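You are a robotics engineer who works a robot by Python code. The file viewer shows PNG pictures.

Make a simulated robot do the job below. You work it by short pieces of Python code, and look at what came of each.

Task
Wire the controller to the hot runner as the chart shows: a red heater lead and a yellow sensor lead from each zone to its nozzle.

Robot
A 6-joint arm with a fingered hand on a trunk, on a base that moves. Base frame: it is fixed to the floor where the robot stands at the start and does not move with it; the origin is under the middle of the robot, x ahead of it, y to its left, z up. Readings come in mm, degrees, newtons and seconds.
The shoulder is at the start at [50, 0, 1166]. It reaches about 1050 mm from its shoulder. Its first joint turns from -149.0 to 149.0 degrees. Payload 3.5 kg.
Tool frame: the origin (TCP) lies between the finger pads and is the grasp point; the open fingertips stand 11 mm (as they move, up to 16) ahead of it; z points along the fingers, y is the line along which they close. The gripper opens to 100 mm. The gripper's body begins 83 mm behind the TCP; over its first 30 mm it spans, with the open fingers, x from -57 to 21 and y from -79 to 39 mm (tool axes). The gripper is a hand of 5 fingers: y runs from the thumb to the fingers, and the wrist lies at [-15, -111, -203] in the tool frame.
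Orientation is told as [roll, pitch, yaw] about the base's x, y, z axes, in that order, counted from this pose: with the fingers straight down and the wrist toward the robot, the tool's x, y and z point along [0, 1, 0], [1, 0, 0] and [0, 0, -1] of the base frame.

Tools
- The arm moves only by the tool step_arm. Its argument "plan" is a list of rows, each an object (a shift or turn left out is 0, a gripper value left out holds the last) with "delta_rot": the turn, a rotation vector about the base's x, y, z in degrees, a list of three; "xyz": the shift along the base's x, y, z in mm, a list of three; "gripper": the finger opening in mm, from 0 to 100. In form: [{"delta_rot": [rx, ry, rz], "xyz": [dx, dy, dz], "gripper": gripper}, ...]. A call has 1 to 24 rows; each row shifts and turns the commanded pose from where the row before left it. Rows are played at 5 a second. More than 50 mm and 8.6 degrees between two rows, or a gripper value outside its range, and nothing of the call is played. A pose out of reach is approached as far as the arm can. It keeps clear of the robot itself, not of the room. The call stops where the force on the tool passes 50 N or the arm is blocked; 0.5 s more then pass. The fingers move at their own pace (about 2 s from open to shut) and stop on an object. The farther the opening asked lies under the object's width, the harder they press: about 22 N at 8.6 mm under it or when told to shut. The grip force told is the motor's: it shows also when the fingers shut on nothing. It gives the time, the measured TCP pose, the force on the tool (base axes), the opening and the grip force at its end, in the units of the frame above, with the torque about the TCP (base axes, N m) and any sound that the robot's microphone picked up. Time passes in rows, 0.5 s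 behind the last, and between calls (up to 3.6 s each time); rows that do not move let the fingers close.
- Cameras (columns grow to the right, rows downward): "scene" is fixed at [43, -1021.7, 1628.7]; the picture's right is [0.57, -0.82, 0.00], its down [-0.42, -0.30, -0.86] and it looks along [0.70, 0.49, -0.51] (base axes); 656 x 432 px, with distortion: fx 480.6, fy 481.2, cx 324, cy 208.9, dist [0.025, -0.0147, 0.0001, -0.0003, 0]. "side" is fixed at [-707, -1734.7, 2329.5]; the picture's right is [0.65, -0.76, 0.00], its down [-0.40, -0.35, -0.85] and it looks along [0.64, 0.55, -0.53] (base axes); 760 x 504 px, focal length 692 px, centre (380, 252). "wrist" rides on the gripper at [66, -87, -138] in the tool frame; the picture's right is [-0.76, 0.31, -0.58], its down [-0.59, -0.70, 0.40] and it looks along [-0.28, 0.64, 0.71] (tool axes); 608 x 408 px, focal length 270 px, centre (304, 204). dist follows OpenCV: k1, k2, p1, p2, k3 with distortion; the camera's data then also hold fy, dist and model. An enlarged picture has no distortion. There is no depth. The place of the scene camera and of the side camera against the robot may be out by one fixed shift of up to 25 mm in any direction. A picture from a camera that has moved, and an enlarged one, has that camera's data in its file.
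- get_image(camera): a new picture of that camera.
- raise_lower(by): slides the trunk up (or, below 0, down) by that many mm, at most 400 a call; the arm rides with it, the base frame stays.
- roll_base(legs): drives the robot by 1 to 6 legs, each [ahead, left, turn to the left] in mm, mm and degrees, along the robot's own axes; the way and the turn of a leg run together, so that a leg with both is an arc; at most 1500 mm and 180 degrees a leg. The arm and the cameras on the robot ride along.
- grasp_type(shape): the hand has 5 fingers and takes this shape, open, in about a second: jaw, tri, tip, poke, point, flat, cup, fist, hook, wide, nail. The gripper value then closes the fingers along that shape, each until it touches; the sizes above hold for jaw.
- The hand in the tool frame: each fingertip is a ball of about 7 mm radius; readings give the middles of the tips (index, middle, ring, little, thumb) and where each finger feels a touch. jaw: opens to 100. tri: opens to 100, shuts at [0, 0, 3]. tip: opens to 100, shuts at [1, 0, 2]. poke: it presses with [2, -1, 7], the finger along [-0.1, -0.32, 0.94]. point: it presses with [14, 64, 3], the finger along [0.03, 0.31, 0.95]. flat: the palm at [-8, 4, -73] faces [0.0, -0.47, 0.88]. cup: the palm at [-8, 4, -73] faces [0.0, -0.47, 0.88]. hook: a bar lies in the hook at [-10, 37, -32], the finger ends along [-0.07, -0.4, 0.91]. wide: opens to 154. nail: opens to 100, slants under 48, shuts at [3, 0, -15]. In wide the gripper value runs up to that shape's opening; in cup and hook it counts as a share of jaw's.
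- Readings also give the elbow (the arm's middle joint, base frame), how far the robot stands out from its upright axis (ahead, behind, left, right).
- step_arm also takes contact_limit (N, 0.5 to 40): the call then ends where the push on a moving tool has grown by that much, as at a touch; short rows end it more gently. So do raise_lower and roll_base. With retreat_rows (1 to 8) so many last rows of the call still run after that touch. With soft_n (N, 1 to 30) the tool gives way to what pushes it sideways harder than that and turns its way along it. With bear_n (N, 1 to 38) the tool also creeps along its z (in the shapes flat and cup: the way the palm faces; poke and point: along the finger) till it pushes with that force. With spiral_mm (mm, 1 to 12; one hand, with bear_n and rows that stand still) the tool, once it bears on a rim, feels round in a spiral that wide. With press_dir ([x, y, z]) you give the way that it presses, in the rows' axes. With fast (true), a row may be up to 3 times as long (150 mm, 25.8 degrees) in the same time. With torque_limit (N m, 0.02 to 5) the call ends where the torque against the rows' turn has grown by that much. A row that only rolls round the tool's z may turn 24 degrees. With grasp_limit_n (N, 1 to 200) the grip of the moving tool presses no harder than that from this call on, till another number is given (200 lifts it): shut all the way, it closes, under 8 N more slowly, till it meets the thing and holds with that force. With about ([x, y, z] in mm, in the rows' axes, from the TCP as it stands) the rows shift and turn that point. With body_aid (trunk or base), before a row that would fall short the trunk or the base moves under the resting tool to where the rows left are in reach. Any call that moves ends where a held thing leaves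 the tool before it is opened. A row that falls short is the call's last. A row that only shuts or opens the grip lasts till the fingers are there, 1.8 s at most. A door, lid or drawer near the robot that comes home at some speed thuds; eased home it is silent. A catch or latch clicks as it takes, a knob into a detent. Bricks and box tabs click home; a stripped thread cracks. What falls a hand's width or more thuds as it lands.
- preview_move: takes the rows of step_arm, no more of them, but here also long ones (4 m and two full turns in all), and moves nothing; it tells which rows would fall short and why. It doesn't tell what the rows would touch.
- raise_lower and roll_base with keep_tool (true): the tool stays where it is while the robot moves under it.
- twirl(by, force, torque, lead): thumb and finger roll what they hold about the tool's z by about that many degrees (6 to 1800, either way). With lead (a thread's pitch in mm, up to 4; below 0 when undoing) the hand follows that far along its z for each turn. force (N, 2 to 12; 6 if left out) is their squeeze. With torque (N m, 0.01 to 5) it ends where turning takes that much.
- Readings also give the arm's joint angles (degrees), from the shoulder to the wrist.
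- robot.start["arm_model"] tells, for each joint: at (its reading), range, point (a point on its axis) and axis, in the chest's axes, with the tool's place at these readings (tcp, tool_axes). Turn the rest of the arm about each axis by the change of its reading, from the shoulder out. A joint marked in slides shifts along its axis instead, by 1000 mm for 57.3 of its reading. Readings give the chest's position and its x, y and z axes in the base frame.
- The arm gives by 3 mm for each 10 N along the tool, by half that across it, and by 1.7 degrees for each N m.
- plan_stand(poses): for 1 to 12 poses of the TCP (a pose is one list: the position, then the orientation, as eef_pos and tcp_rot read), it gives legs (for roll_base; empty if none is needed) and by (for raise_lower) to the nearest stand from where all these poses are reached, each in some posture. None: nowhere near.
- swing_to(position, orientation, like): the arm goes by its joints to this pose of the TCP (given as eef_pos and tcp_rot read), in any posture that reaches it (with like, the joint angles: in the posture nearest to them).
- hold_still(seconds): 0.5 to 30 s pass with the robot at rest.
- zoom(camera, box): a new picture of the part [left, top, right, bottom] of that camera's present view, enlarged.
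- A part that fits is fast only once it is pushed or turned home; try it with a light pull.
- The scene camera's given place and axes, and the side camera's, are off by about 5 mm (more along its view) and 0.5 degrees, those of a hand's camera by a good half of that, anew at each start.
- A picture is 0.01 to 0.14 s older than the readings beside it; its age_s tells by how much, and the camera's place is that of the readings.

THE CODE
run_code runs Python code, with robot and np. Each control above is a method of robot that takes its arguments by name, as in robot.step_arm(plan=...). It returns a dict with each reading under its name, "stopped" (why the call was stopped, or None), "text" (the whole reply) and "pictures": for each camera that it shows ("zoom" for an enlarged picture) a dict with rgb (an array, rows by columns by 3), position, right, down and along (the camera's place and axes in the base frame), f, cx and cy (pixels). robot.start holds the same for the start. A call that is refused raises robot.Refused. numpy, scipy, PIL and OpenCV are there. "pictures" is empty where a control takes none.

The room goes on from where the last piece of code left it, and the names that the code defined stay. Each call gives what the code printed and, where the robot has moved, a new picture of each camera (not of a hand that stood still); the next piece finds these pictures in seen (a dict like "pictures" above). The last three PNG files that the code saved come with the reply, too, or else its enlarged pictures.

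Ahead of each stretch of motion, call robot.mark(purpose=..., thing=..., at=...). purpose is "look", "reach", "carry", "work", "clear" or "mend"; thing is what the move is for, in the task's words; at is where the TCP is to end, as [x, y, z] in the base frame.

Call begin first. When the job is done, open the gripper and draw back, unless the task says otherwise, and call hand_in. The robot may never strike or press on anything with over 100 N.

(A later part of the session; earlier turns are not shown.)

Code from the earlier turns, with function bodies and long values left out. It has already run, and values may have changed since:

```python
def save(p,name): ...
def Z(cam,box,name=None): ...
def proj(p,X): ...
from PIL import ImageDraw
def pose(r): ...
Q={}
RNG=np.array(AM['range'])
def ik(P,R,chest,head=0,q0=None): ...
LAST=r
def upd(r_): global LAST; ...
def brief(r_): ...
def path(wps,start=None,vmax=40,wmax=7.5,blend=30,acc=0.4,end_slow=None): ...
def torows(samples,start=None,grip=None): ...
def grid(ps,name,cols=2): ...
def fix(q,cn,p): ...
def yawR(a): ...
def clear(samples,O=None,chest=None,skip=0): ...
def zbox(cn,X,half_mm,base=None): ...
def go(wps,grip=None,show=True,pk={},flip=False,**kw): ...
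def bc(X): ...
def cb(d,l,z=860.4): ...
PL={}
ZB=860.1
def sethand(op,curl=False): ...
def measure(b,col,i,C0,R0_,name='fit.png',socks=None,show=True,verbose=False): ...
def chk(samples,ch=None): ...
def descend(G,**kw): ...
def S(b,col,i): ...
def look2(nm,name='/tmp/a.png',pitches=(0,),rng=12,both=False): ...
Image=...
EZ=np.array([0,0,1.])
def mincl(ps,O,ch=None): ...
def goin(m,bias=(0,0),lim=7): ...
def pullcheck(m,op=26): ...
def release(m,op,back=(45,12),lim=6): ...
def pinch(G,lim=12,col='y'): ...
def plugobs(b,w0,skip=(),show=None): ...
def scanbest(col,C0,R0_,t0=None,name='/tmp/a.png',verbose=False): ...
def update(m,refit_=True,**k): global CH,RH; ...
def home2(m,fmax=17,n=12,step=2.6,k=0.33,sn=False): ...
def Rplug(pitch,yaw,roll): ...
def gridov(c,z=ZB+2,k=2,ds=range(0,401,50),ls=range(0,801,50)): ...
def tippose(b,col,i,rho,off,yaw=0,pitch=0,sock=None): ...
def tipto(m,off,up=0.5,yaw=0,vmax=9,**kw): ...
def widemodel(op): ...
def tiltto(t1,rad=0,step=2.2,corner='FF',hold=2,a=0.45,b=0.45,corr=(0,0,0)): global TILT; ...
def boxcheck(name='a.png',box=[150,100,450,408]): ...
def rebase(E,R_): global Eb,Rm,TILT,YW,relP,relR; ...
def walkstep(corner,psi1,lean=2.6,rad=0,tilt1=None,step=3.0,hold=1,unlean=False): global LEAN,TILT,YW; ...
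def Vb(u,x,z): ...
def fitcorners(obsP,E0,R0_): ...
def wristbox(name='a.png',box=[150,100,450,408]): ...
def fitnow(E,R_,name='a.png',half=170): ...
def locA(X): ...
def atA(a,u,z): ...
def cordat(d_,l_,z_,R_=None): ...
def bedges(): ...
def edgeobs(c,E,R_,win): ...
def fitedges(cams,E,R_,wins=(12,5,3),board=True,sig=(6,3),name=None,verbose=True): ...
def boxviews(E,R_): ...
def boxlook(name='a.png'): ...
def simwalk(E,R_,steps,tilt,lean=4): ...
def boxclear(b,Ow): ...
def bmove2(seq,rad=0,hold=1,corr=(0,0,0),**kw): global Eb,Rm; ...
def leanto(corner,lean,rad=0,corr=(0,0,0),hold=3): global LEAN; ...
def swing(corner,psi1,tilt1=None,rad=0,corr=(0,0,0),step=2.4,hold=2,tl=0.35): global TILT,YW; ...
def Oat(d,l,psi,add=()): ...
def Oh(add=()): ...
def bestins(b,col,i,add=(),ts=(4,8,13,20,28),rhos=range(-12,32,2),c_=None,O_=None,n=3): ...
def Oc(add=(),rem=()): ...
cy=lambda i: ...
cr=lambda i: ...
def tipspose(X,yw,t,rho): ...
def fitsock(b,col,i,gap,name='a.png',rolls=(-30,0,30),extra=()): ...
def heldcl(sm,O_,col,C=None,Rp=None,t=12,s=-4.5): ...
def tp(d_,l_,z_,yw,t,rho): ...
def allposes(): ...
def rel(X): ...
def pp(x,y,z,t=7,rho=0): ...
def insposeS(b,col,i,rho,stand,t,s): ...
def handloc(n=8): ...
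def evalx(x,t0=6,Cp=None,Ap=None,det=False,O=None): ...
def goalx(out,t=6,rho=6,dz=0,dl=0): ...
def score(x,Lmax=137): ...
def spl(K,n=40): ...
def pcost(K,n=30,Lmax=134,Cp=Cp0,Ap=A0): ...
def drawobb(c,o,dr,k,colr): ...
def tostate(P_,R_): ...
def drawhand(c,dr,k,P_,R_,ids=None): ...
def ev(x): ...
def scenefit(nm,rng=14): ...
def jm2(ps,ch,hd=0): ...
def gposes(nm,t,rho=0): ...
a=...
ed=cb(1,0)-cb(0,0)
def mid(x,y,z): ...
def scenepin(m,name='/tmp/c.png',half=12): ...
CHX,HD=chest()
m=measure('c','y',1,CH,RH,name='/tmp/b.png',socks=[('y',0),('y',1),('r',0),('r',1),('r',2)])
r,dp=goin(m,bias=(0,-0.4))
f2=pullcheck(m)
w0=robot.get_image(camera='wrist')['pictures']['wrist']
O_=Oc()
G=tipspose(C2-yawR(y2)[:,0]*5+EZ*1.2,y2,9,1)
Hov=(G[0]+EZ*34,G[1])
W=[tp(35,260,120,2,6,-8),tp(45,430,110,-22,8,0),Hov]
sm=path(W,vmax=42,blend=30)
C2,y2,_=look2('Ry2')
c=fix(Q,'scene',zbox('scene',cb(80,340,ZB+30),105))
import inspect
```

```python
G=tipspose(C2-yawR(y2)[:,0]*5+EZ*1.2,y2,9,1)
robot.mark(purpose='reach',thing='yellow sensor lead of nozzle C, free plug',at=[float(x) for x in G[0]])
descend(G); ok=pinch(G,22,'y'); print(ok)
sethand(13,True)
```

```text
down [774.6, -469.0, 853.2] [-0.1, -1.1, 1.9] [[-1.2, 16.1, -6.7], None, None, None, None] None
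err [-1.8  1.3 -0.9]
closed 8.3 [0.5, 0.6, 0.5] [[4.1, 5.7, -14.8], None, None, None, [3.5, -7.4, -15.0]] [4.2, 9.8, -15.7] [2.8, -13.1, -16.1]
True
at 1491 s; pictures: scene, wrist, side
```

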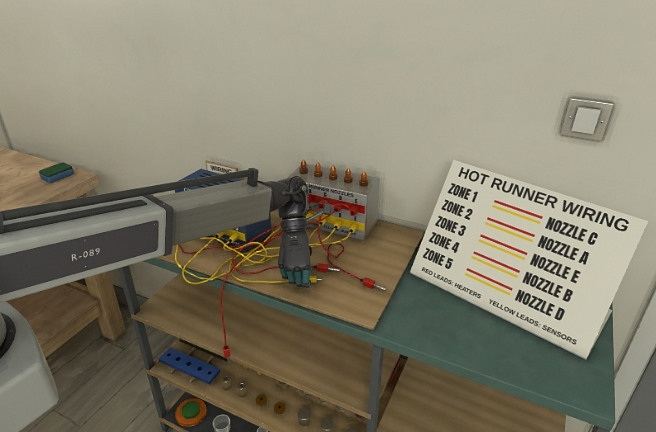

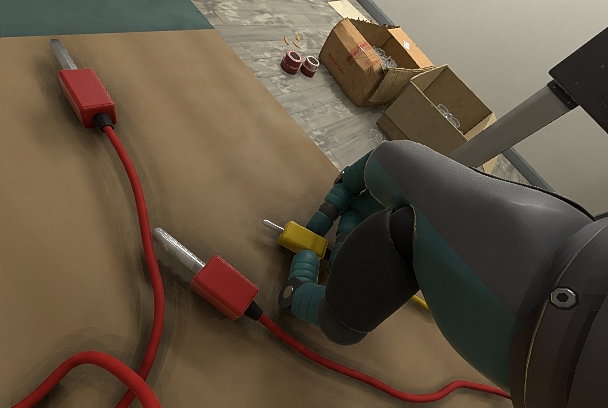

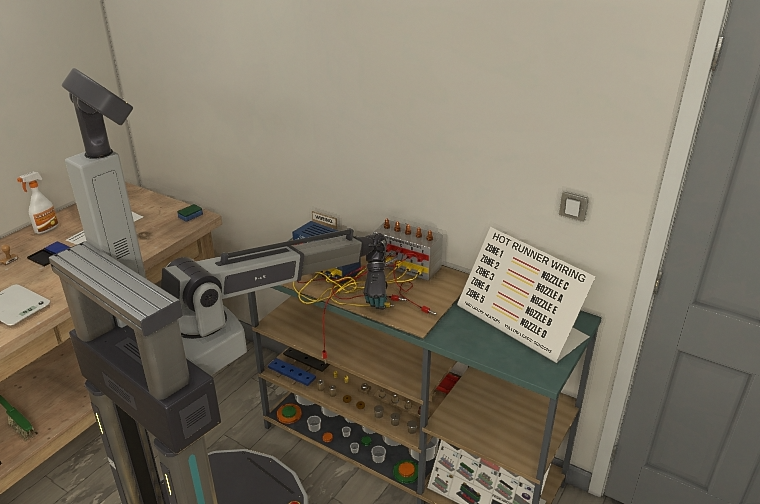

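```python
del PL['Ry2']
CH,RH=scanbest('y',np.array([8,-1,-13.]),Rplug(9,-2,-4),t0=9)
O_=Oc()
for rho in (-24,-20,-16,-14,-12,-10,-6,0):
    ps=[tippose('c','y',0,rho,o) for o in ((-40,0,8),(-5,0,0),(14,0,0))]
    print(rho,clear(ps,O_),jm2(ps,CHX,HD))
print(S('c','y',0),bc(S('c','y',0)))
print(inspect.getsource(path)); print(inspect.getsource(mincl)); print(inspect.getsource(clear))
a=Z('scene',[150,160,400,370]); save(a['rgb'],'/tmp/b.png')
```

```text
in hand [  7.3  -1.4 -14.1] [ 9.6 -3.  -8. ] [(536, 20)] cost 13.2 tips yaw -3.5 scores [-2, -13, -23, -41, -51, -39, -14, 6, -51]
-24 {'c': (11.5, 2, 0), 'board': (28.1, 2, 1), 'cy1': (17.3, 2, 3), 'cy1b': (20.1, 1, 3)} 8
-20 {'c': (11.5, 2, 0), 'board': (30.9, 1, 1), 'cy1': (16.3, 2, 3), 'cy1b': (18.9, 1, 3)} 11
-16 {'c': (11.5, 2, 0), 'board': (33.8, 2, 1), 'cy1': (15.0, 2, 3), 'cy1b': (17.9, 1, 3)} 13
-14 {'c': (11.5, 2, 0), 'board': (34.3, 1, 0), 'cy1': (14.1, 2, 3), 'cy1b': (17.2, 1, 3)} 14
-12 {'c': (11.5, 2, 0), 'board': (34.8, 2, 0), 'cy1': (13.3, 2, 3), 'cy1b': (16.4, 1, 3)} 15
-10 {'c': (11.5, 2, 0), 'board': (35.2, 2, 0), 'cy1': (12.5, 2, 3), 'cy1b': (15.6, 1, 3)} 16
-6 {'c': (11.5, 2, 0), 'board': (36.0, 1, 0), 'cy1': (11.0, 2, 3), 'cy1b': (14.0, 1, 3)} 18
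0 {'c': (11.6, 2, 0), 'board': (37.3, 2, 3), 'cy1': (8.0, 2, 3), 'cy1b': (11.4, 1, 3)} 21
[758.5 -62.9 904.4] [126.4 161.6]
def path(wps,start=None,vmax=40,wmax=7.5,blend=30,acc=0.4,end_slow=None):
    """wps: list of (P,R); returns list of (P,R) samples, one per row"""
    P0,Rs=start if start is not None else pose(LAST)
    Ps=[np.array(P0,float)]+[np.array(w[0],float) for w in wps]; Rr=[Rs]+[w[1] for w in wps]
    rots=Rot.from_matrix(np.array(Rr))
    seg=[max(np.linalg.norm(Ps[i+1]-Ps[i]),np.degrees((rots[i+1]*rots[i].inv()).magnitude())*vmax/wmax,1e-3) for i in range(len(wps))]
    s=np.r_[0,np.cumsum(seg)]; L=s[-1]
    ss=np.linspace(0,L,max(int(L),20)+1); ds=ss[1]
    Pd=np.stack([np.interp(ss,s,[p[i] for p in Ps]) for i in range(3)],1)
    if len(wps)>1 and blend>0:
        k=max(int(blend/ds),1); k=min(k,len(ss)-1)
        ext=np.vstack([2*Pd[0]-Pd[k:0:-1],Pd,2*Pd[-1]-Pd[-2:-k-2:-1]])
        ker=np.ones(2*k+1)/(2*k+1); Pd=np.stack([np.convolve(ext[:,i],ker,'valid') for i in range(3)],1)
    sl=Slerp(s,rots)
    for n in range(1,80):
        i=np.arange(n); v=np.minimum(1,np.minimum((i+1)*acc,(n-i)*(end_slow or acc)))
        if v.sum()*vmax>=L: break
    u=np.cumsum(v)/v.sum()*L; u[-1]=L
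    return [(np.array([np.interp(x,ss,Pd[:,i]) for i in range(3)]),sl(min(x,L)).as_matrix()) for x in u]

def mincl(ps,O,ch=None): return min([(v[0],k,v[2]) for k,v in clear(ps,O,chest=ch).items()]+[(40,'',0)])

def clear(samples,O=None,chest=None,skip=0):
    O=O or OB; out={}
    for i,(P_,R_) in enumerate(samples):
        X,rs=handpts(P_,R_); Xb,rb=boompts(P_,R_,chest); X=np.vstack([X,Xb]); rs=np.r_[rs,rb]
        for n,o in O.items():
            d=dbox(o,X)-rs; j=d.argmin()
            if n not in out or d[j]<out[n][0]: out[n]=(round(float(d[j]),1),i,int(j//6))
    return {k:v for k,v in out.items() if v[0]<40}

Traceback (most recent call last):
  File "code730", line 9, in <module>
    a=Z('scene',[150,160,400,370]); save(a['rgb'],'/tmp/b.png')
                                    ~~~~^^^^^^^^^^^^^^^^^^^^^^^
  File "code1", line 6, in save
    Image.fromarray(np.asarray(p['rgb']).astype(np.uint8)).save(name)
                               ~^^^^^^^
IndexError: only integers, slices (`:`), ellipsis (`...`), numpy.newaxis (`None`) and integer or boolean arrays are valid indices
at 1491 s; pictures: a.png
```

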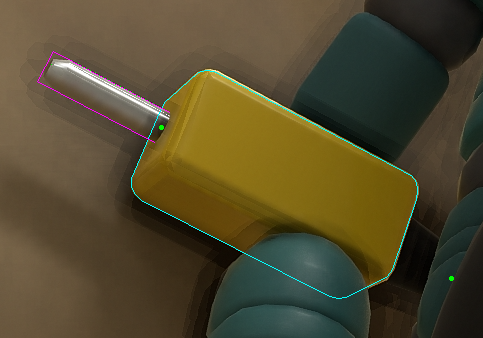

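```python
a=Z('scene',[160,190,360,322]); save(a,'/tmp/b.png')
a=Z('side',[275,240,425,340]); save(a,'/tmp/c.png')
```

```text
at 1491 s; pictures: b.png, c.png
```

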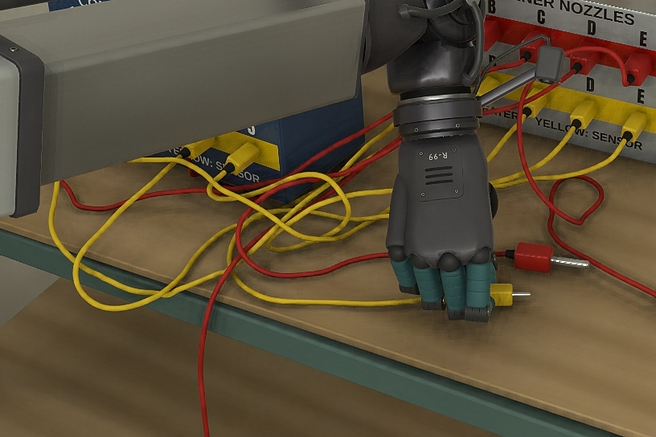

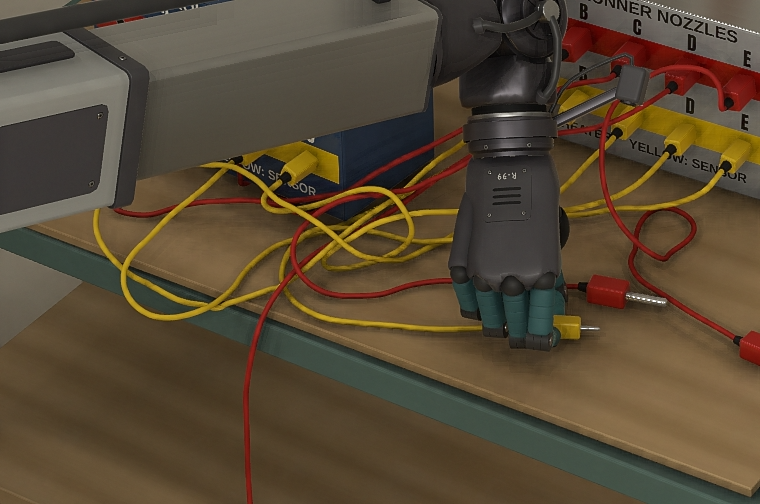

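```python
P_,R_=pose(LAST); rho=-12
E1=tippose('c','y',0,rho,(-40,0,8))
W=[(P_+EZ*30,R_),tp(62,520,70,-38,9,-2),tp(35,410,95,-12,9,-6),tp(30,300,95,0,9,-10),tp(38,215,72,4,9,-12),E1]
sm=path(W,vmax=32,blend=30,end_slow=0.25); print(len(sm),chk(sm),clear(sm,Oc()),heldcl(sm,Oc(),'y',CH,RH),jm2(sm,CHX,HD))
print(bc(E1[0]),E1[0])
```

```text
18 [] {'c': (38.9, 5, 14), 'board': (11.6, 0, 3), 'cr3b': (35.7, 9, 1), 'cy1b': (35.6, 15, 3)} (10.7, 'board', 0) 12
[ 53.5 160.8] [686.3 -73.  897.8]
at 1491 s; pictures: none, as the robot has not moved
```

```python
robot.mark(purpose='carry',thing='yellow sensor lead from nozzle C to zone 1',at=[float(x) for x in tippose('c','y',0,rho,(14,0,0))[0]])
rows=torows(sm)
r=upd(robot.step_arm(plan=rows[:12])); brief(r)
if not r['stopped']:
    r=upd(robot.step_arm(plan=rows[12:],contact_limit=5)); brief(r)
```

```text
stopped: None | t: 1493.5 | eef_pos: [683.4, -206.6, 936.5] | tcp_rot: [9.2, -10.4, -89.2] | force: [-0.3, 0.0, 0.9] | moment: [-0.01, 0.0, 0.03] | grip_width: 5.9 | grasp_force: 9.7 | fingertips: [[3.9, 11.4, -15.0], [-8.0, -16.7, -50.6], [-23.4, -20.5, -55.2], [-31.5, -16.7, -62.4], [3.2, -12.3, -14.9]] | touch: [[4.7, 6.9, -14.1], None, None, None, [3.2, -6.5, -16.1]] | joint angles: [-25.4, 79.4, 0.0, 4.3, -46.0, -94.0, 120.2] | joints allow a turn about the tool's z of: [60.0, -30.0]
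stopped: None | t: 1500.2 | eef_pos: [686.7, -75.6, 899.0] | tcp_rot: [10.1, -12.0, -88.0] | force: [-0.1, -0.5, 0.3] | moment: [-0.01, 0.05, -0.02] | grip_width: 6.8 | grasp_force: 9.8 | fingertips: [[3.0, 9.9, -16.6], [-8.2, -15.7, -49.3], [-23.4, -20.5, -55.2], [-31.5, -16.7, -62.4], [3.2, -12.3, -14.9]] | touch: [[3.7, 6.3, -14.2], None, None, None, [3.0, -7.1, -16.2]] | joint angles: [-36.9, 76.6, 0.0, 8.7, -44.7, -99.6, 129.5] | joints allow a turn about the tool's z of: [50.0, -90.0]
at 1500 s; pictures: scene, wrist, side
```

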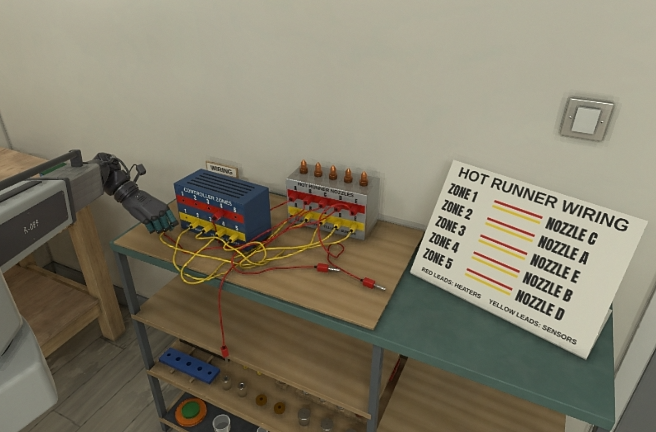

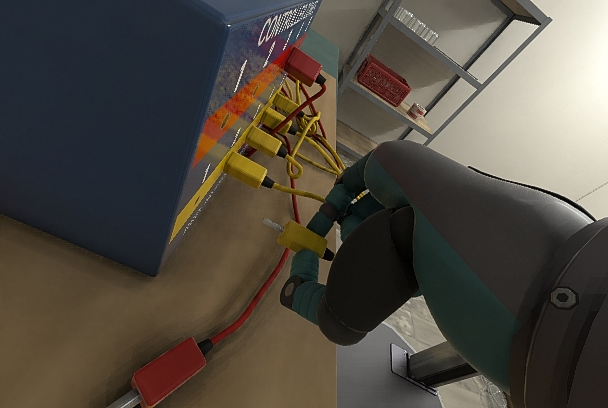

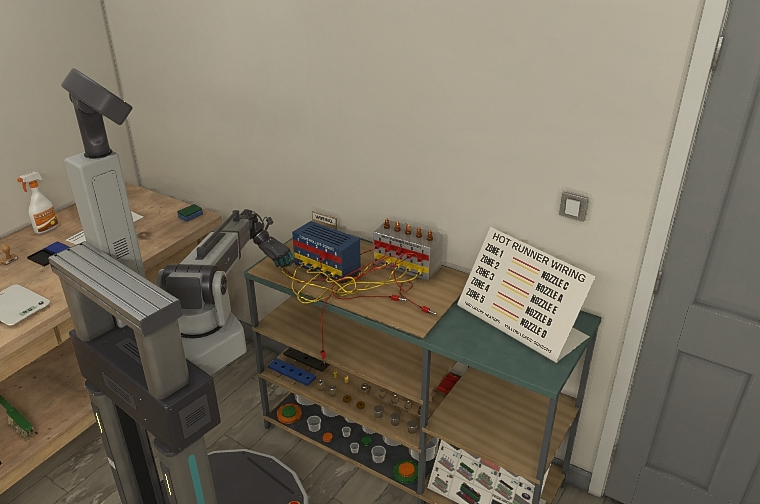

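```python
CH,RH=scanbest('y',CH,RH,t0=9)
m=measure('c','y',0,CH,RH,socks=[('y',0),('r',0),('r',1),('r',2)]); m['C'],m['Rm']=CH,RH; update(m,refit_=False)
```

```text
in hand [  7.8  -1.2 -13.8] [ 6.5 -6.  -6.2] [(530, 24)] cost 15.2 tips yaw 0.5 scores [29, 11, -1, -22, -38, -32, -14, 2, -39]
shift [-2.21, -0.62, 2.58, 0.17, 0.25, 0.67] {('y', 0): (0.58, [-0.3, -0.6]), ('r', 0): (0.48, [-0.5, 1.1]), ('r', 1): (0.41, [0.8, -1.1]), ('r', 2): (0.36, [0.2, 0.4])}
plug [  7.8  -1.2 -13.8] [ 6.5 -6.  -6.3] [(529, 24)] cost 19.7 | tip [ 35.3  -4.1 -10.7] | tip-socket along,right,up [-37.4, 1.84, 7.69] axis right,up deg [-3.9  2.2]
tip-socket along,right,up [-37.4, 1.86, 7.66] axis right,up [-3.9  2.2]
at 1501 s; pictures: a.png, fit.png
```

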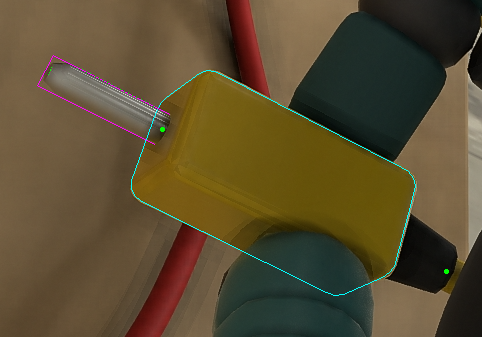

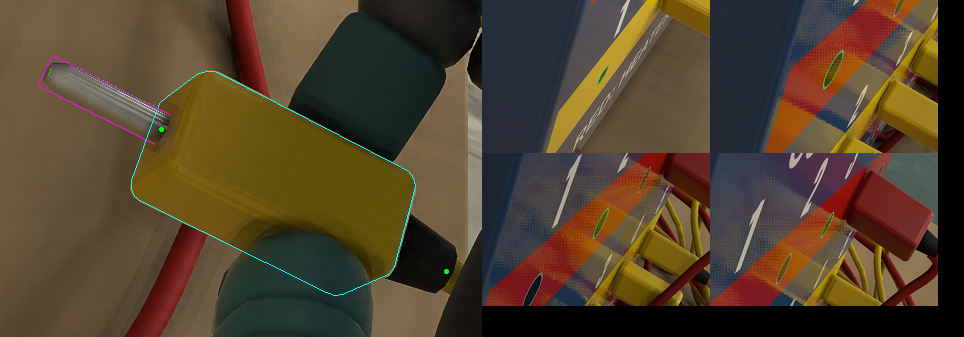

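```python
tipto(m,(-5,0,0)); update(m,refit_=False); scenepin(m)
w0=robot.get_image(camera='wrist')['pictures']['wrist']; c=fix(Q,'wrist',zbox('wrist',m['sock'],22,w0)); im=Image.fromarray(np.asarray(c['rgb'])); dr=ImageDraw.Draw(im)
for X_ in (m['sock'],m['P']+m['R']@m['tip']):
    p=proj(c,X_); dr.ellipse([p[0]-2,p[1]-2,p[0]+2,p[1]+2],outline=(255,0,255))
im.save('/tmp/b.png')
```

```text
[0.1, 0.2, 0.5] None
tip-socket along,right,up [-6.32, -0.11, 0.03] axis right,up [-0.   0.9]
sock,tip,base [array([567., 291.]), array([486., 340.]), array([311., 456.])] px per mm along,right,up [array([12.5, -8. ]), array([12.8,  4.7]), array([ -2.6, -14.7])]
at 1502 s; pictures: scene, wrist, side, c.png, b.png
```

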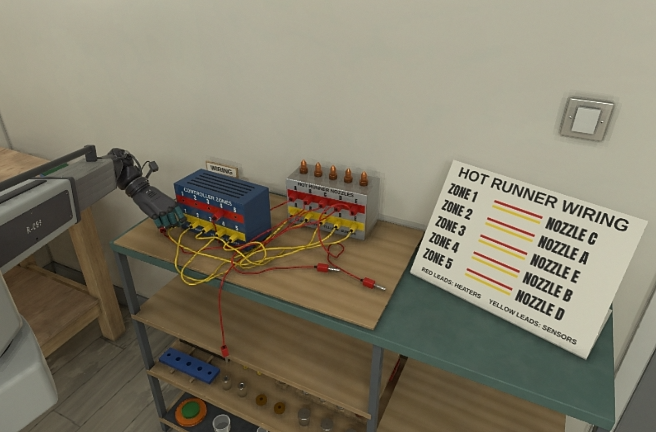

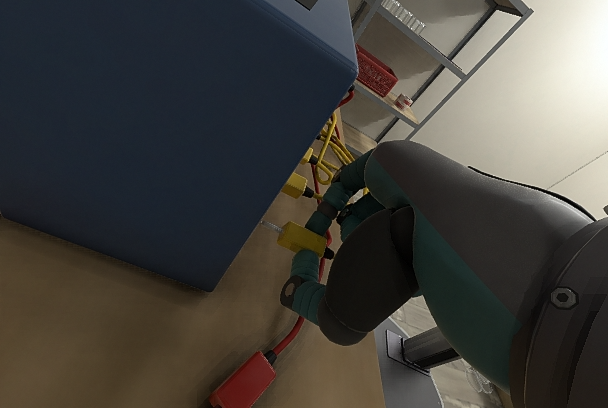

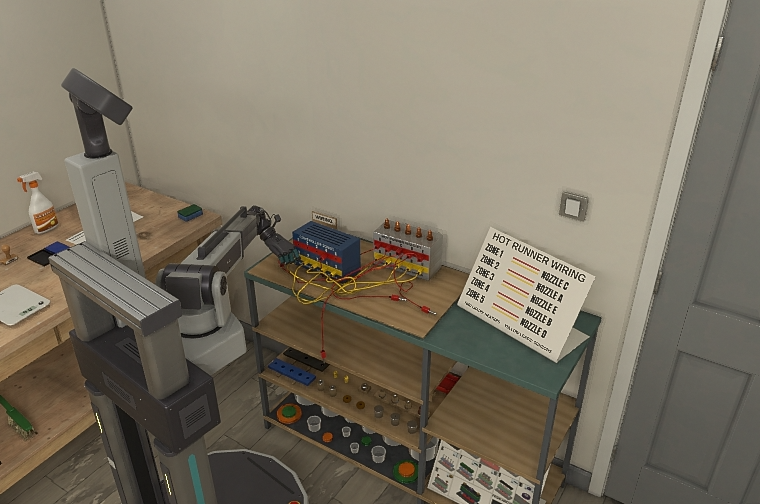

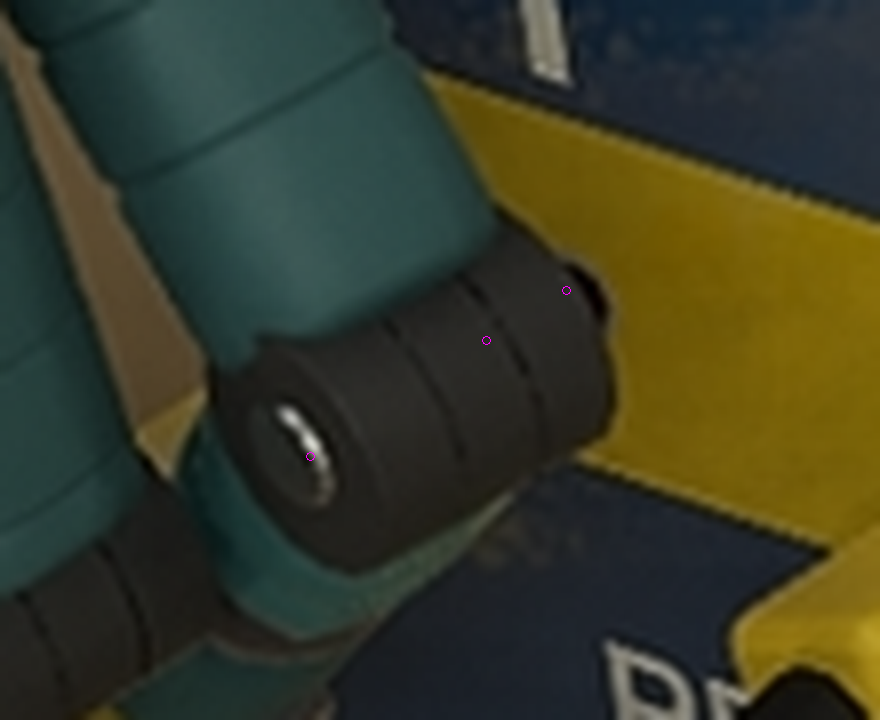

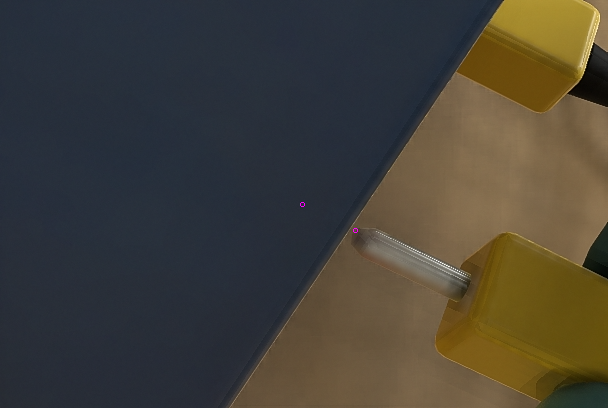

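```python
robot.mark(purpose='work',thing='yellow sensor plug into zone 1',at=[float(x) for x in tippose('c','y',0,rho,(14,0,0))[0]])
r,dp=goin(m)
if dp>4:
    sn=home2(m); print(sn)
```

```text
depth 6.5 [-2.3, 1.3, -0.7] None None
depth 8.6 F along,right,up [-8.1, -0.9, 0.0] [0.02, -0.09, 0.07] None
depth 10.6 F along,right,up [-11.9, 0.9, -0.4] [0.05, -0.17, 0.03] None
depth 13.7 F along,right,up [-9.8, -0.2, 0.6] [0.06, -0.15, 0.05] snap
depth 15.4 F along,right,up [-13.1, 1.0, 0.3] [0.06, -0.17, 0.04] None
depth 16.7 F along,right,up [-17.7, 0.6, 1.8] [0.04, -0.26, 0.05] None
True
at 1506 s; pictures: scene, wrist, side
```

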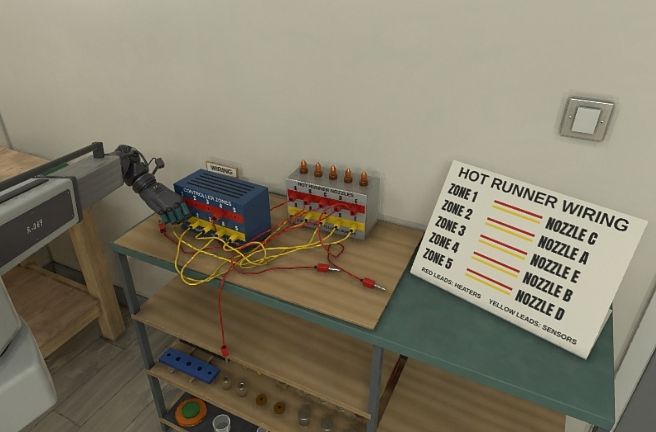

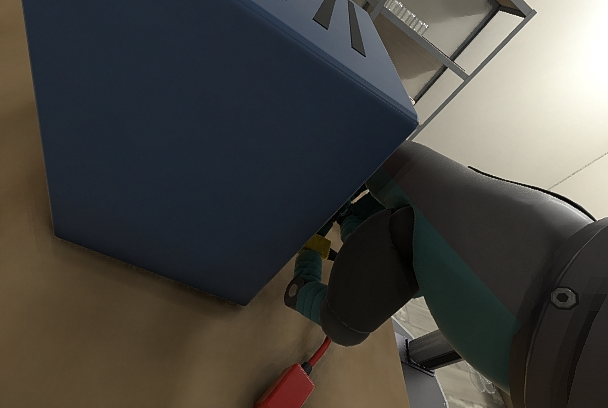

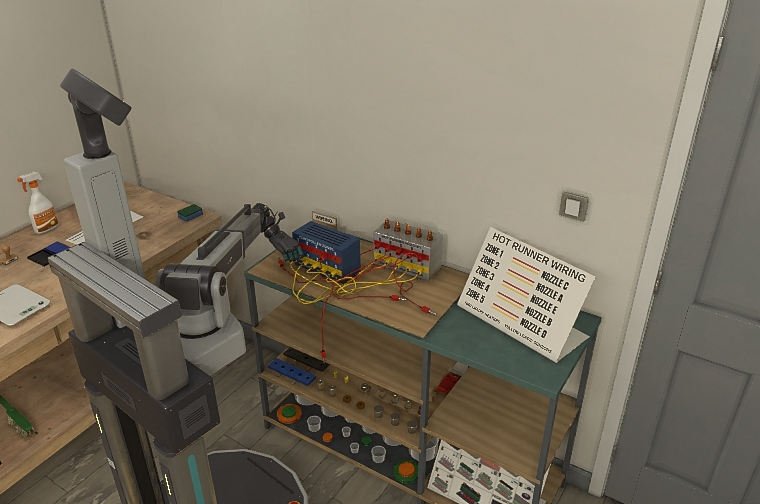

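```python
f2=pullcheck(m)
if f2>2.5:
    release(m,26,back=(48,18))
    w0=robot.get_image(camera='wrist')['pictures']['wrist']; o=plugobs('c',w0,show='/tmp/a.png')
```

```text
pull 2.6 depth 16.7 -> 14.3 [2.6, 0.3, 2.5] None
back [689.0, -71.7, 909.7] [0.9, -0.2, 0.3] None
('r', 3) off along,right,up [-0.11, -2.8, 0.69] roll 43 [(404, 0)] 15.9
('y', 0) off along,right,up [-1.06, -4.26, 4.98] roll -23 [(675, 0)] 90.2
('y', 1) off along,right,up [-0.01, -0.18, 0.46] roll 5 [(527, 0)] 31.7
('y', 2) off along,right,up [-0.67, -0.43, 0.49] roll -36 [(431, 0)] 13.6
('y', 3) off along,right,up [1.08, -0.41, 0.26] roll -35 [(285, 0)] 20.7
('y', 4) off along,right,up [1.98, -1.22, 0.49] roll 25 [(281, 0)] 24.1
at 1512 s; pictures: scene, wrist, side, a.png
```

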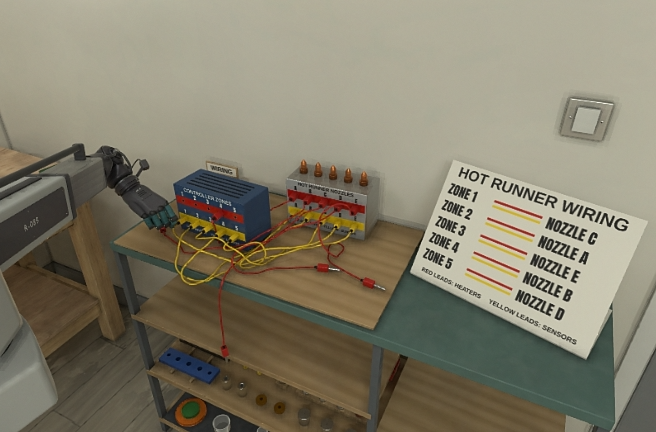

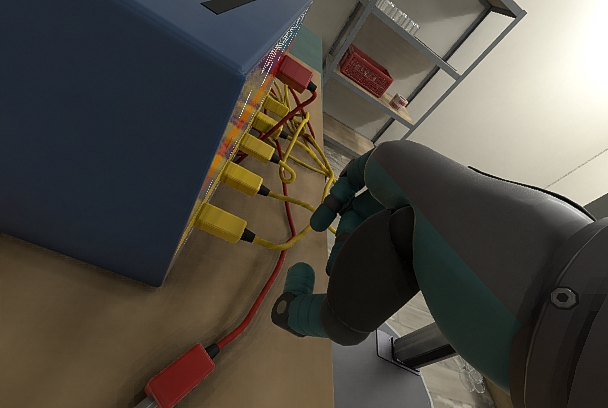

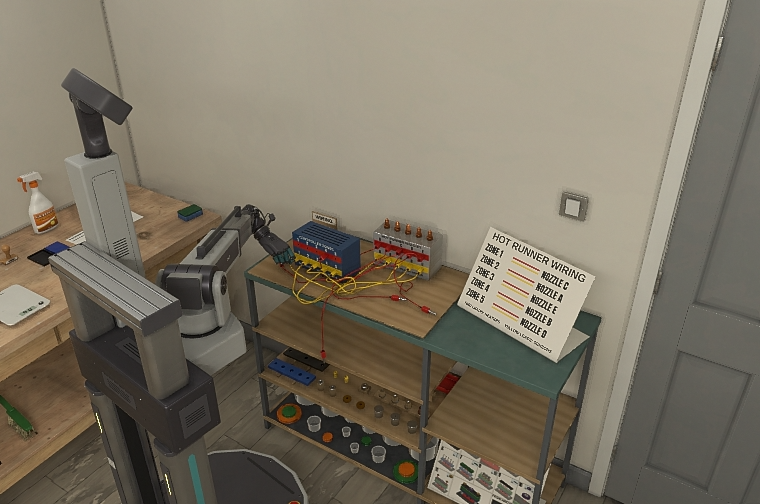

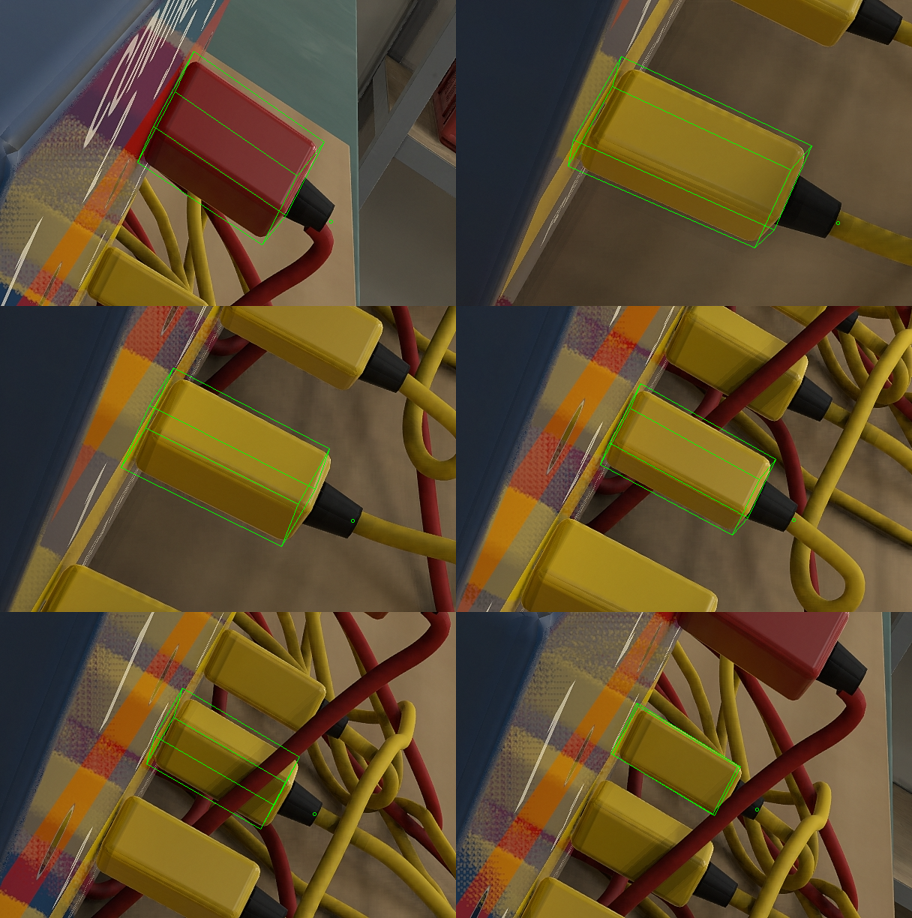

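```python
PL['Rr2']=(cb(128,580,ZB+8),-75)
ims=[]
for nm in ('Rr2','Rr5'):
    C_,y_,im=scenefit(nm); PL[nm]=(C_,y_); ims.append(im)
C_,y_,_=look2('Rr4',name='/tmp/b.png'); 
a=Z('scene',[160,190,400,380]); save(a,'/tmp/c.png')
grid(ims,'/tmp/a.png')
for ch in ((93,-300),(110,-300),(125,-300),(140,-300),(155,-300),(125,-350),(140,-350),(140,-250)):
    c_=(ch[0],ch[1],1214)
    print(ch,[jm2(gposes(n,9,1),c_,HD) for n in ('Rr2','Rr5','Rr4')],[jm2([insposeS('c','r',i,rh,st,9,-4.5) for st in (0,70)],c_,HD) for i,rh in ((4,26),(2,-14),(2,-24),(1,-14),(0,-14))])
```

```text
Rr2 [128. 580.] -75 -> [137.7 581.7] -65.1 [(200, 31)]
Rr5 [142. 704.] -73 -> [135.3 706.9] -86.7 [(192, 36)]
Rr4 was [718.    3.9] 61.3 now [719.7   4.7 868.2] pitch,yaw,roll [ 0.2 60.2 -0.2] [(435, 5)] 43.0
(93, -300) [6, -14, 22] [4, 17, 13, 14, 11]
(110, -300) [7, -9, 18] [0, 17, 12, 14, 11]
(125, -300) [7, -5, 15] [-4, 15, 12, 13, 10]
(140, -300) [7, -1, 11] [-9, 12, 11, 13, 10]
(155, -300) [7, 2, 8] [-13, 8, 11, 12, 9]
(125, -350) [5, -2, 23] [-2, 13, 8, 10, 7]
(140, -350) [5, 1, 20] [-6, 12, 8, 9, 7]
(140, -250) [9, -6, 3] [-10, 4, 9, 10, 13]
at 1512 s; pictures: b.png, c.png, a.png
```

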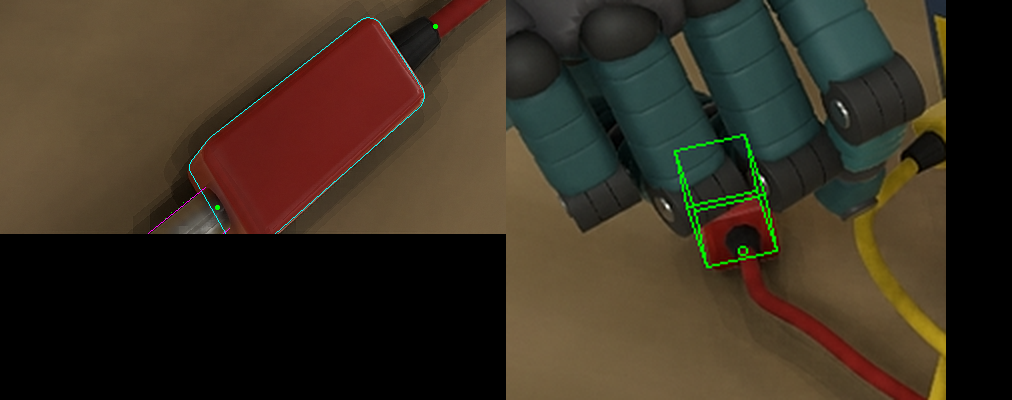

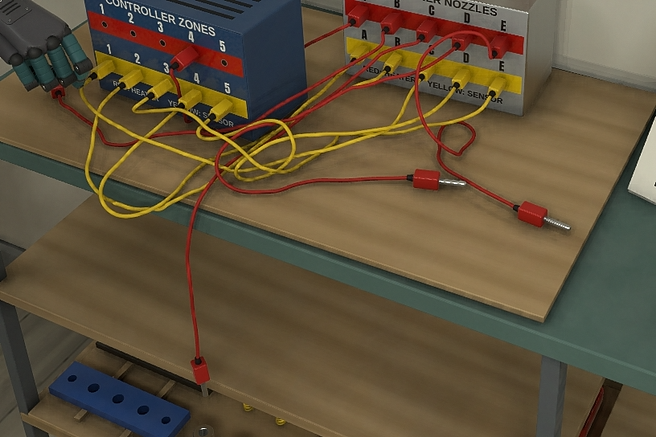

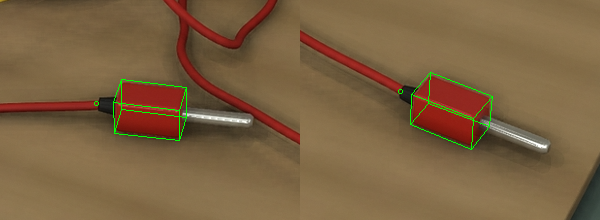

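```python
sethand(16,True); O_=Oc()
for rho in (10,14,18,22,26,30):
    ps=[insposeS('c','r',4,rho,st,9,-4.5) for st in (70,35,0)]
    print(rho,clear(ps,O_),[jm2([p],CHX,HD) for p in ps],ik(*ps[0],np.array(CHX),HD).round(1))
for t_,rh in ((9,1),(9,6),(9,10),(14,6),(4,6),(4,1),(20,6)):
    print(t_,rh,[ (jm2(gposes('Rr5',t_,rh),(x,-300,1214),HD)) for x in (93,110,125,140)],ik(*gposes('Rr5',t_,rh)[0],np.array(CHX),HD).round(1))
print(RNG)
```

```text
10 {'c': (11.5, 2, 3), 'cr3': (1.5, 2, 1), 'cr3b': (5.7, 2, 1), 'cy4': (39.8, 2, 3)} [6, 16, 25] [-14.   84.2   0.    1.5 -28.4 -82.3 107.1]
14 {'c': (11.5, 2, 3), 'cr3': (4.2, 2, 1), 'cr3b': (8.4, 2, 1), 'cy4': (38.8, 2, 3)} [5, 15, 25] [-12.4  84.7   0.    1.4 -24.4 -81.4 105.3]
18 {'c': (11.5, 2, 3), 'cr3': (6.5, 2, 0), 'cr3b': (11.2, 2, 1), 'cy4': (37.8, 2, 3)} [4, 14, 24] [-10.8  85.1   0.    1.3 -20.3 -80.5 103.5]
22 {'c': (11.5, 2, 3), 'cr3': (8.7, 2, 0), 'cr3b': (14.0, 2, 1), 'cy4': (36.7, 2, 3)} [4, 14, 24] [ -9.1  85.4   0.    1.2 -16.2 -79.8 101.6]
26 {'c': (11.5, 2, 3), 'cr3': (10.9, 2, 0), 'cr3b': (16.7, 2, 1), 'cy4': (35.7, 2, 3), 'cy4b': (39.5, 2, 3)} [3, 13, 23] [ -7.4  85.7   0.    1.1 -12.  -79.3  99.7]
30 {'c': (11.5, 2, 3), 'cr3': (13.0, 2, 0), 'cr3b': (19.2, 2, 0), 'cy4': (34.8, 2, 3), 'cy4b': (38.5, 2, 3)} [3, 13, 23] [ -5.7  85.7   0.    1.   -7.7 -78.8  97.6]
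9 1 [-14, -9, -5, -1] [  17.2   79.3    0.    21.8  -19.9 -110.7  161.4]
9 6 [-9, -5, -1, 2] [  17.5   79.7    0.    20.8  -18.1 -106.4  162.1]
9 10 [-5, -1, 2, 6] [  17.9   79.9    0.    20.   -16.6 -102.9  162.6]
14 6 [-8, -3, 0, 4] [  16.5   79.3    0.    20.6  -21.5 -105.3  165.2]
4 6 [-11, -6, -2, 1] [  18.6   80.     0.    21.1  -14.6 -107.7  159.1]
4 1 [-15, -11, -7, -3] [  18.2   79.6    0.    22.1  -16.5 -112.   158.7]
20 6 [-7, -2, 1, 3] [  15.3   78.7    0.    20.4  -25.8 -104.1  169. ]
[[-147.   147. ]
 [  38.   138. ]
 [   0.     0. ]
 [   0.5   18.7]
 [-164.   164. ]
 [-115.   115. ]
 [-172.   172. ]]
at 1512 s; pictures: none, as the robot has not moved
```

```python
sethand(26); C,yw=PL['Rr2']; G=tipspose(np.array(C)-yawR(yw)[:,0]*5+EZ*0.7,yw,9,1); H=(G[0]+EZ*34,G[1])
P_,R_=pose(LAST)
W=[(P_+EZ*35-ed*10,R_),tp(28,300,125,-2,9,-8),tp(55,450,115,-30,9,-3),tp(115,560,75,-58,9,1),H]
sm=path(W,vmax=42,blend=35,end_slow=0.3); print(len(sm),chk(sm),clear(sm,Oc()),jm2(sm,CHX,HD))
assert not chk(sm) and mincl(sm,Oc())[0]>12
robot.mark(purpose='reach',thing='red heater lead of nozzle D, free plug',at=[float(x) for x in G[0]])
go(W,26,pk=dict(vmax=42,blend=35,end_slow=0.3))
C2,y2,_=look2('Rr2')
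```

```text
15 [] {'c': (35.0, 7, 2), 'board': (35.8, 14, 3), 'cr3': (35.7, 6, 1), 'cr3b': (34.0, 6, 1), 'cy0b': (38.6, 0, 0)} 7
stopped: None | t: 1515.1 | eef_pos: [830.7, -469.8, 886.9] | tcp_rot: [9.0, 1.0, -155.2] | force: [0.3, 0.3, -0.1] | moment: [0.0, -0.02, 0.01] | grip_width: 26.3 | grasp_force: 0.0 | fingertips: [[2.5, 21.4, -13.9], [-9.6, -11.7, -32.8], [-23.7, -18.1, -40.9], [-33.0, -15.5, -49.0], [2.0, -21.3, -15.4]] | joint angles: [6.6, 80.6, 0.0, 17.2, -25.4, -107.7, 150.3] | joints allow a turn about the tool's z of: [20.0, -310.0]
Rr2 was [ 832.8 -476.5] -65.1 now [ 834.  -474.   868.1] pitch,yaw,roll [  0.  -65.    0.3] [(368, 35)] 13.6
at 1515 s; pictures: scene, wrist, side, a.png
```

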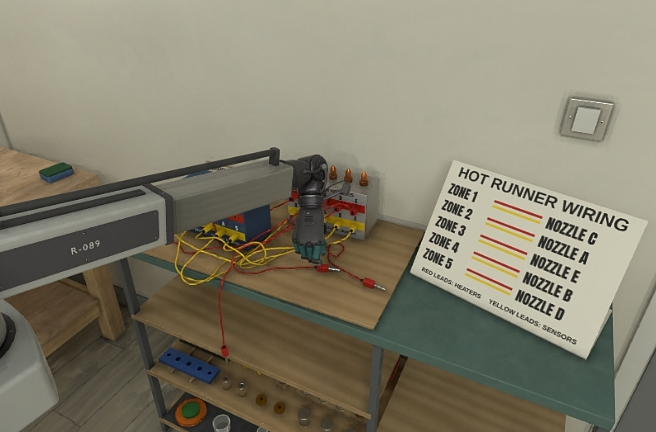

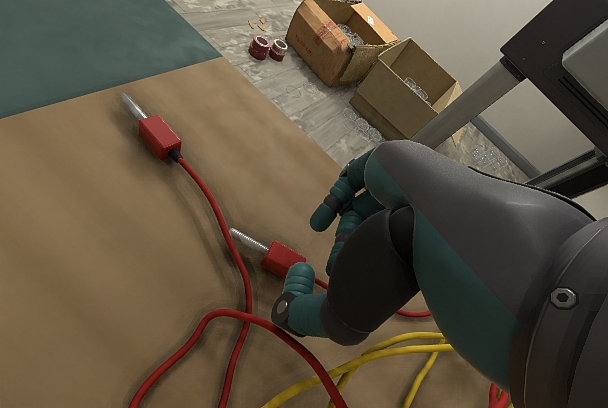

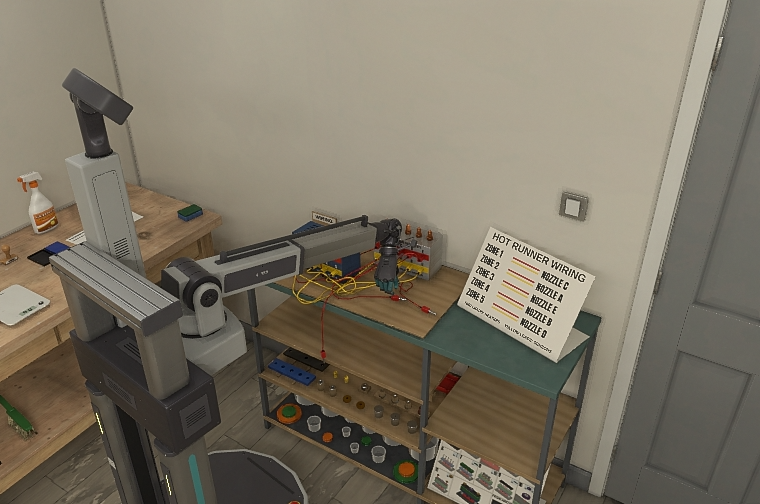

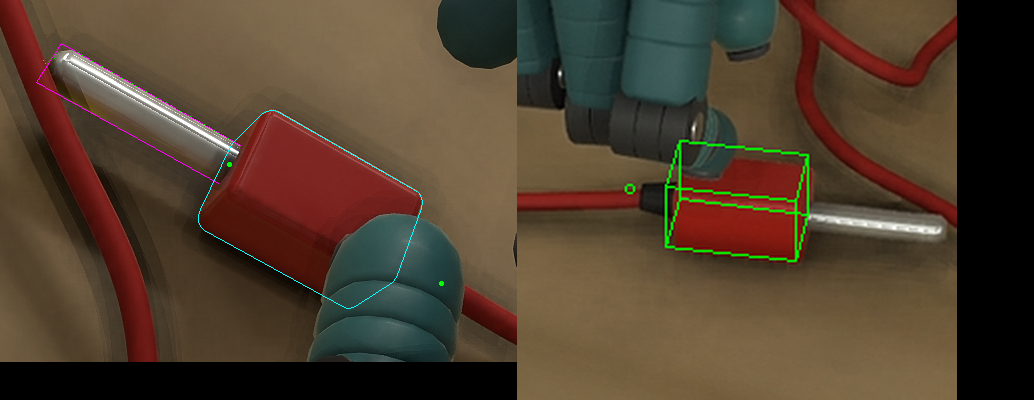

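```python
G=tipspose(C2-yawR(y2)[:,0]*5+EZ*0.7,y2,9,1)
descend(G); ok=pinch(G,22,'r'); print(ok)
sethand(16,True)
if ok:
    del PL['Rr2']; CH,RH=scanbest('r',np.array([8,-1,-13.]),Rplug(9,-2,-4),t0=9)
    P_,R_=pose(LAST); rho=23
    E1=tippose('c','r',4,rho,(-28,0,8))
    W=[(P_+EZ*30,R_),tp(100,520,85,-42,9,6),tp(55,430,112,-12,9,16),E1]
    sm=path(W,vmax=32,blend=30,end_slow=0.25); print(len(sm),chk(sm),clear(sm,Oc()),heldcl(sm,Oc(),'r',CH,RH),jm2(sm,CHX,HD),bc(E1[0]))
```

```text
down [831.7, -466.7, 855.1] [-0.2, -0.3, 0.4] None None
err [-0.5  0.1 -0. ]
closed 9.4 [0.3, 0.3, -0.2] [[3.7, 7.1, -14.5], None, None, None, [3.3, -9.0, -14.8]] [4.1, 11.6, -15.6] [3.4, -15.0, -15.5]
True
in hand [  8.7  -1.6 -12. ] [ 9.5 -2.  -6.1] [(433, 35)] cost 11.8 tips yaw -1.5 scores [33, 17, 1, -24, -40, -25, 0, 11, -40]
14 [] {'h': (37.3, 0, 15), 'board': (14.6, 0, 3)} (10.0, 'board', 0) 7 [ 36.9 330.5]
at 1519 s; pictures: scene, wrist, side, a.png
```

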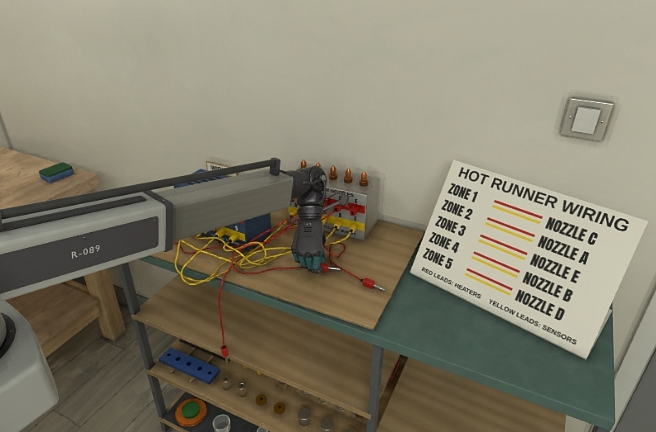

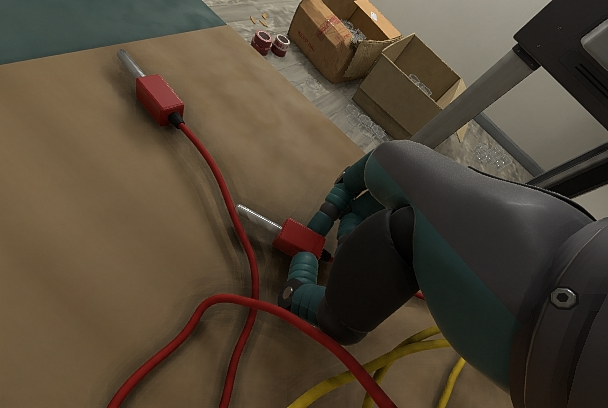

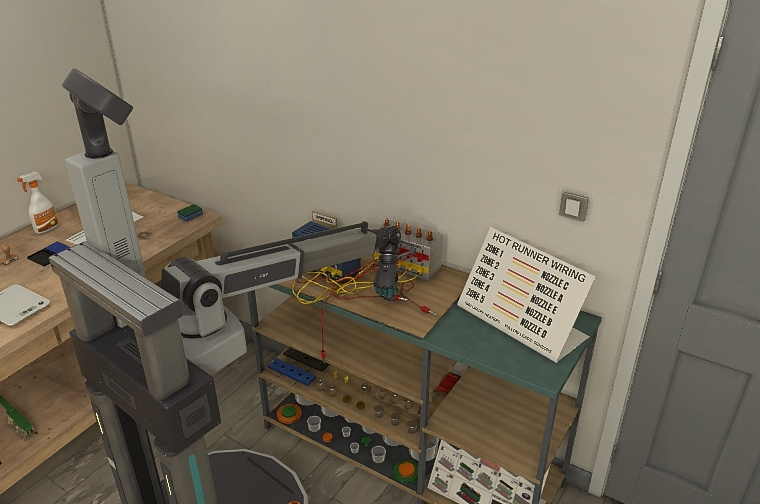

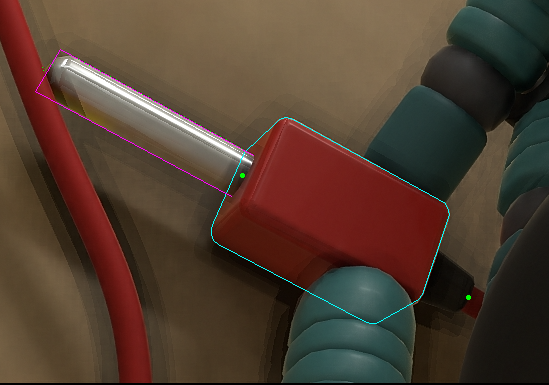

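```python
W=[(P_+EZ*28-ed*12,R_),tp(95,520,85,-42,9,6),tp(55,430,112,-12,9,16),E1]
sm=path(W,vmax=32,blend=30,end_slow=0.25); assert not chk(sm)
robot.mark(purpose='carry',thing='red heater lead from nozzle D to zone 5',at=[float(x) for x in tippose('c','r',4,rho,(29.5,0,0))[0]])
go(W,pk=dict(vmax=32,blend=30,end_slow=0.25))
CH,RH=scanbest('r',CH,RH,t0=9)
m=measure('c','r',4,CH,RH,socks=[('r',4),('r',2),('r',1)]); m['C'],m['Rm']=CH,RH; update(m,refit_=False)
```

```text
stopped: None | t: 1522.2 | eef_pos: [695.0, -243.5, 958.5] | tcp_rot: [8.6, 23.1, -87.9] | force: [0.8, -0.3, -0.7] | moment: [-0.03, -0.04, 0.01] | grip_width: 8.1 | grasp_force: 21.5 | fingertips: [[3.7, 11.4, -14.6], [-7.7, -15.7, -50.7], [-22.7, -18.6, -54.3], [-31.6, -17.5, -62.9], [1.9, -14.3, -13.5]] | touch: [[2.8, 7.1, -15.0], None, None, None, [3.2, -8.8, -14.2]] | joint angles: [-8.5, 86.6, 0.0, 1.8, -15.0, -81.7, 102.9] | joints allow a turn about the tool's z of: [80.0, -10.0]
in hand [  8.9  -1.7 -11.5] [10.1 -1.6 -6.4] [(392, 37)] cost 20.2 tips yaw -4.0 scores [-5, -20, -24, 0, -4, 27, 27, 56, -25]
shift [-0.35, -0.73, 0.96, -0.03, 0.0, 0.55] {('r', 2): (0.43, [-0.3, -0.2]), ('r', 4): (0.31, [0.3, 0.2])}
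plug [  9.   -1.7 -11.6] [10.  -1.6 -6.5] [(388, 37)] cost 20.0 | tip [51.7 -3.  -4. ] | tip-socket along,right,up [-27.85, 0.92, 4.84] axis right,up deg [ 0.5 -0.6]
tip-socket along,right,up [-27.89, 0.94, 4.61] axis right,up [ 0.5 -0.8]
at 1522 s; pictures: scene, wrist, side, a.png, fit.png
```

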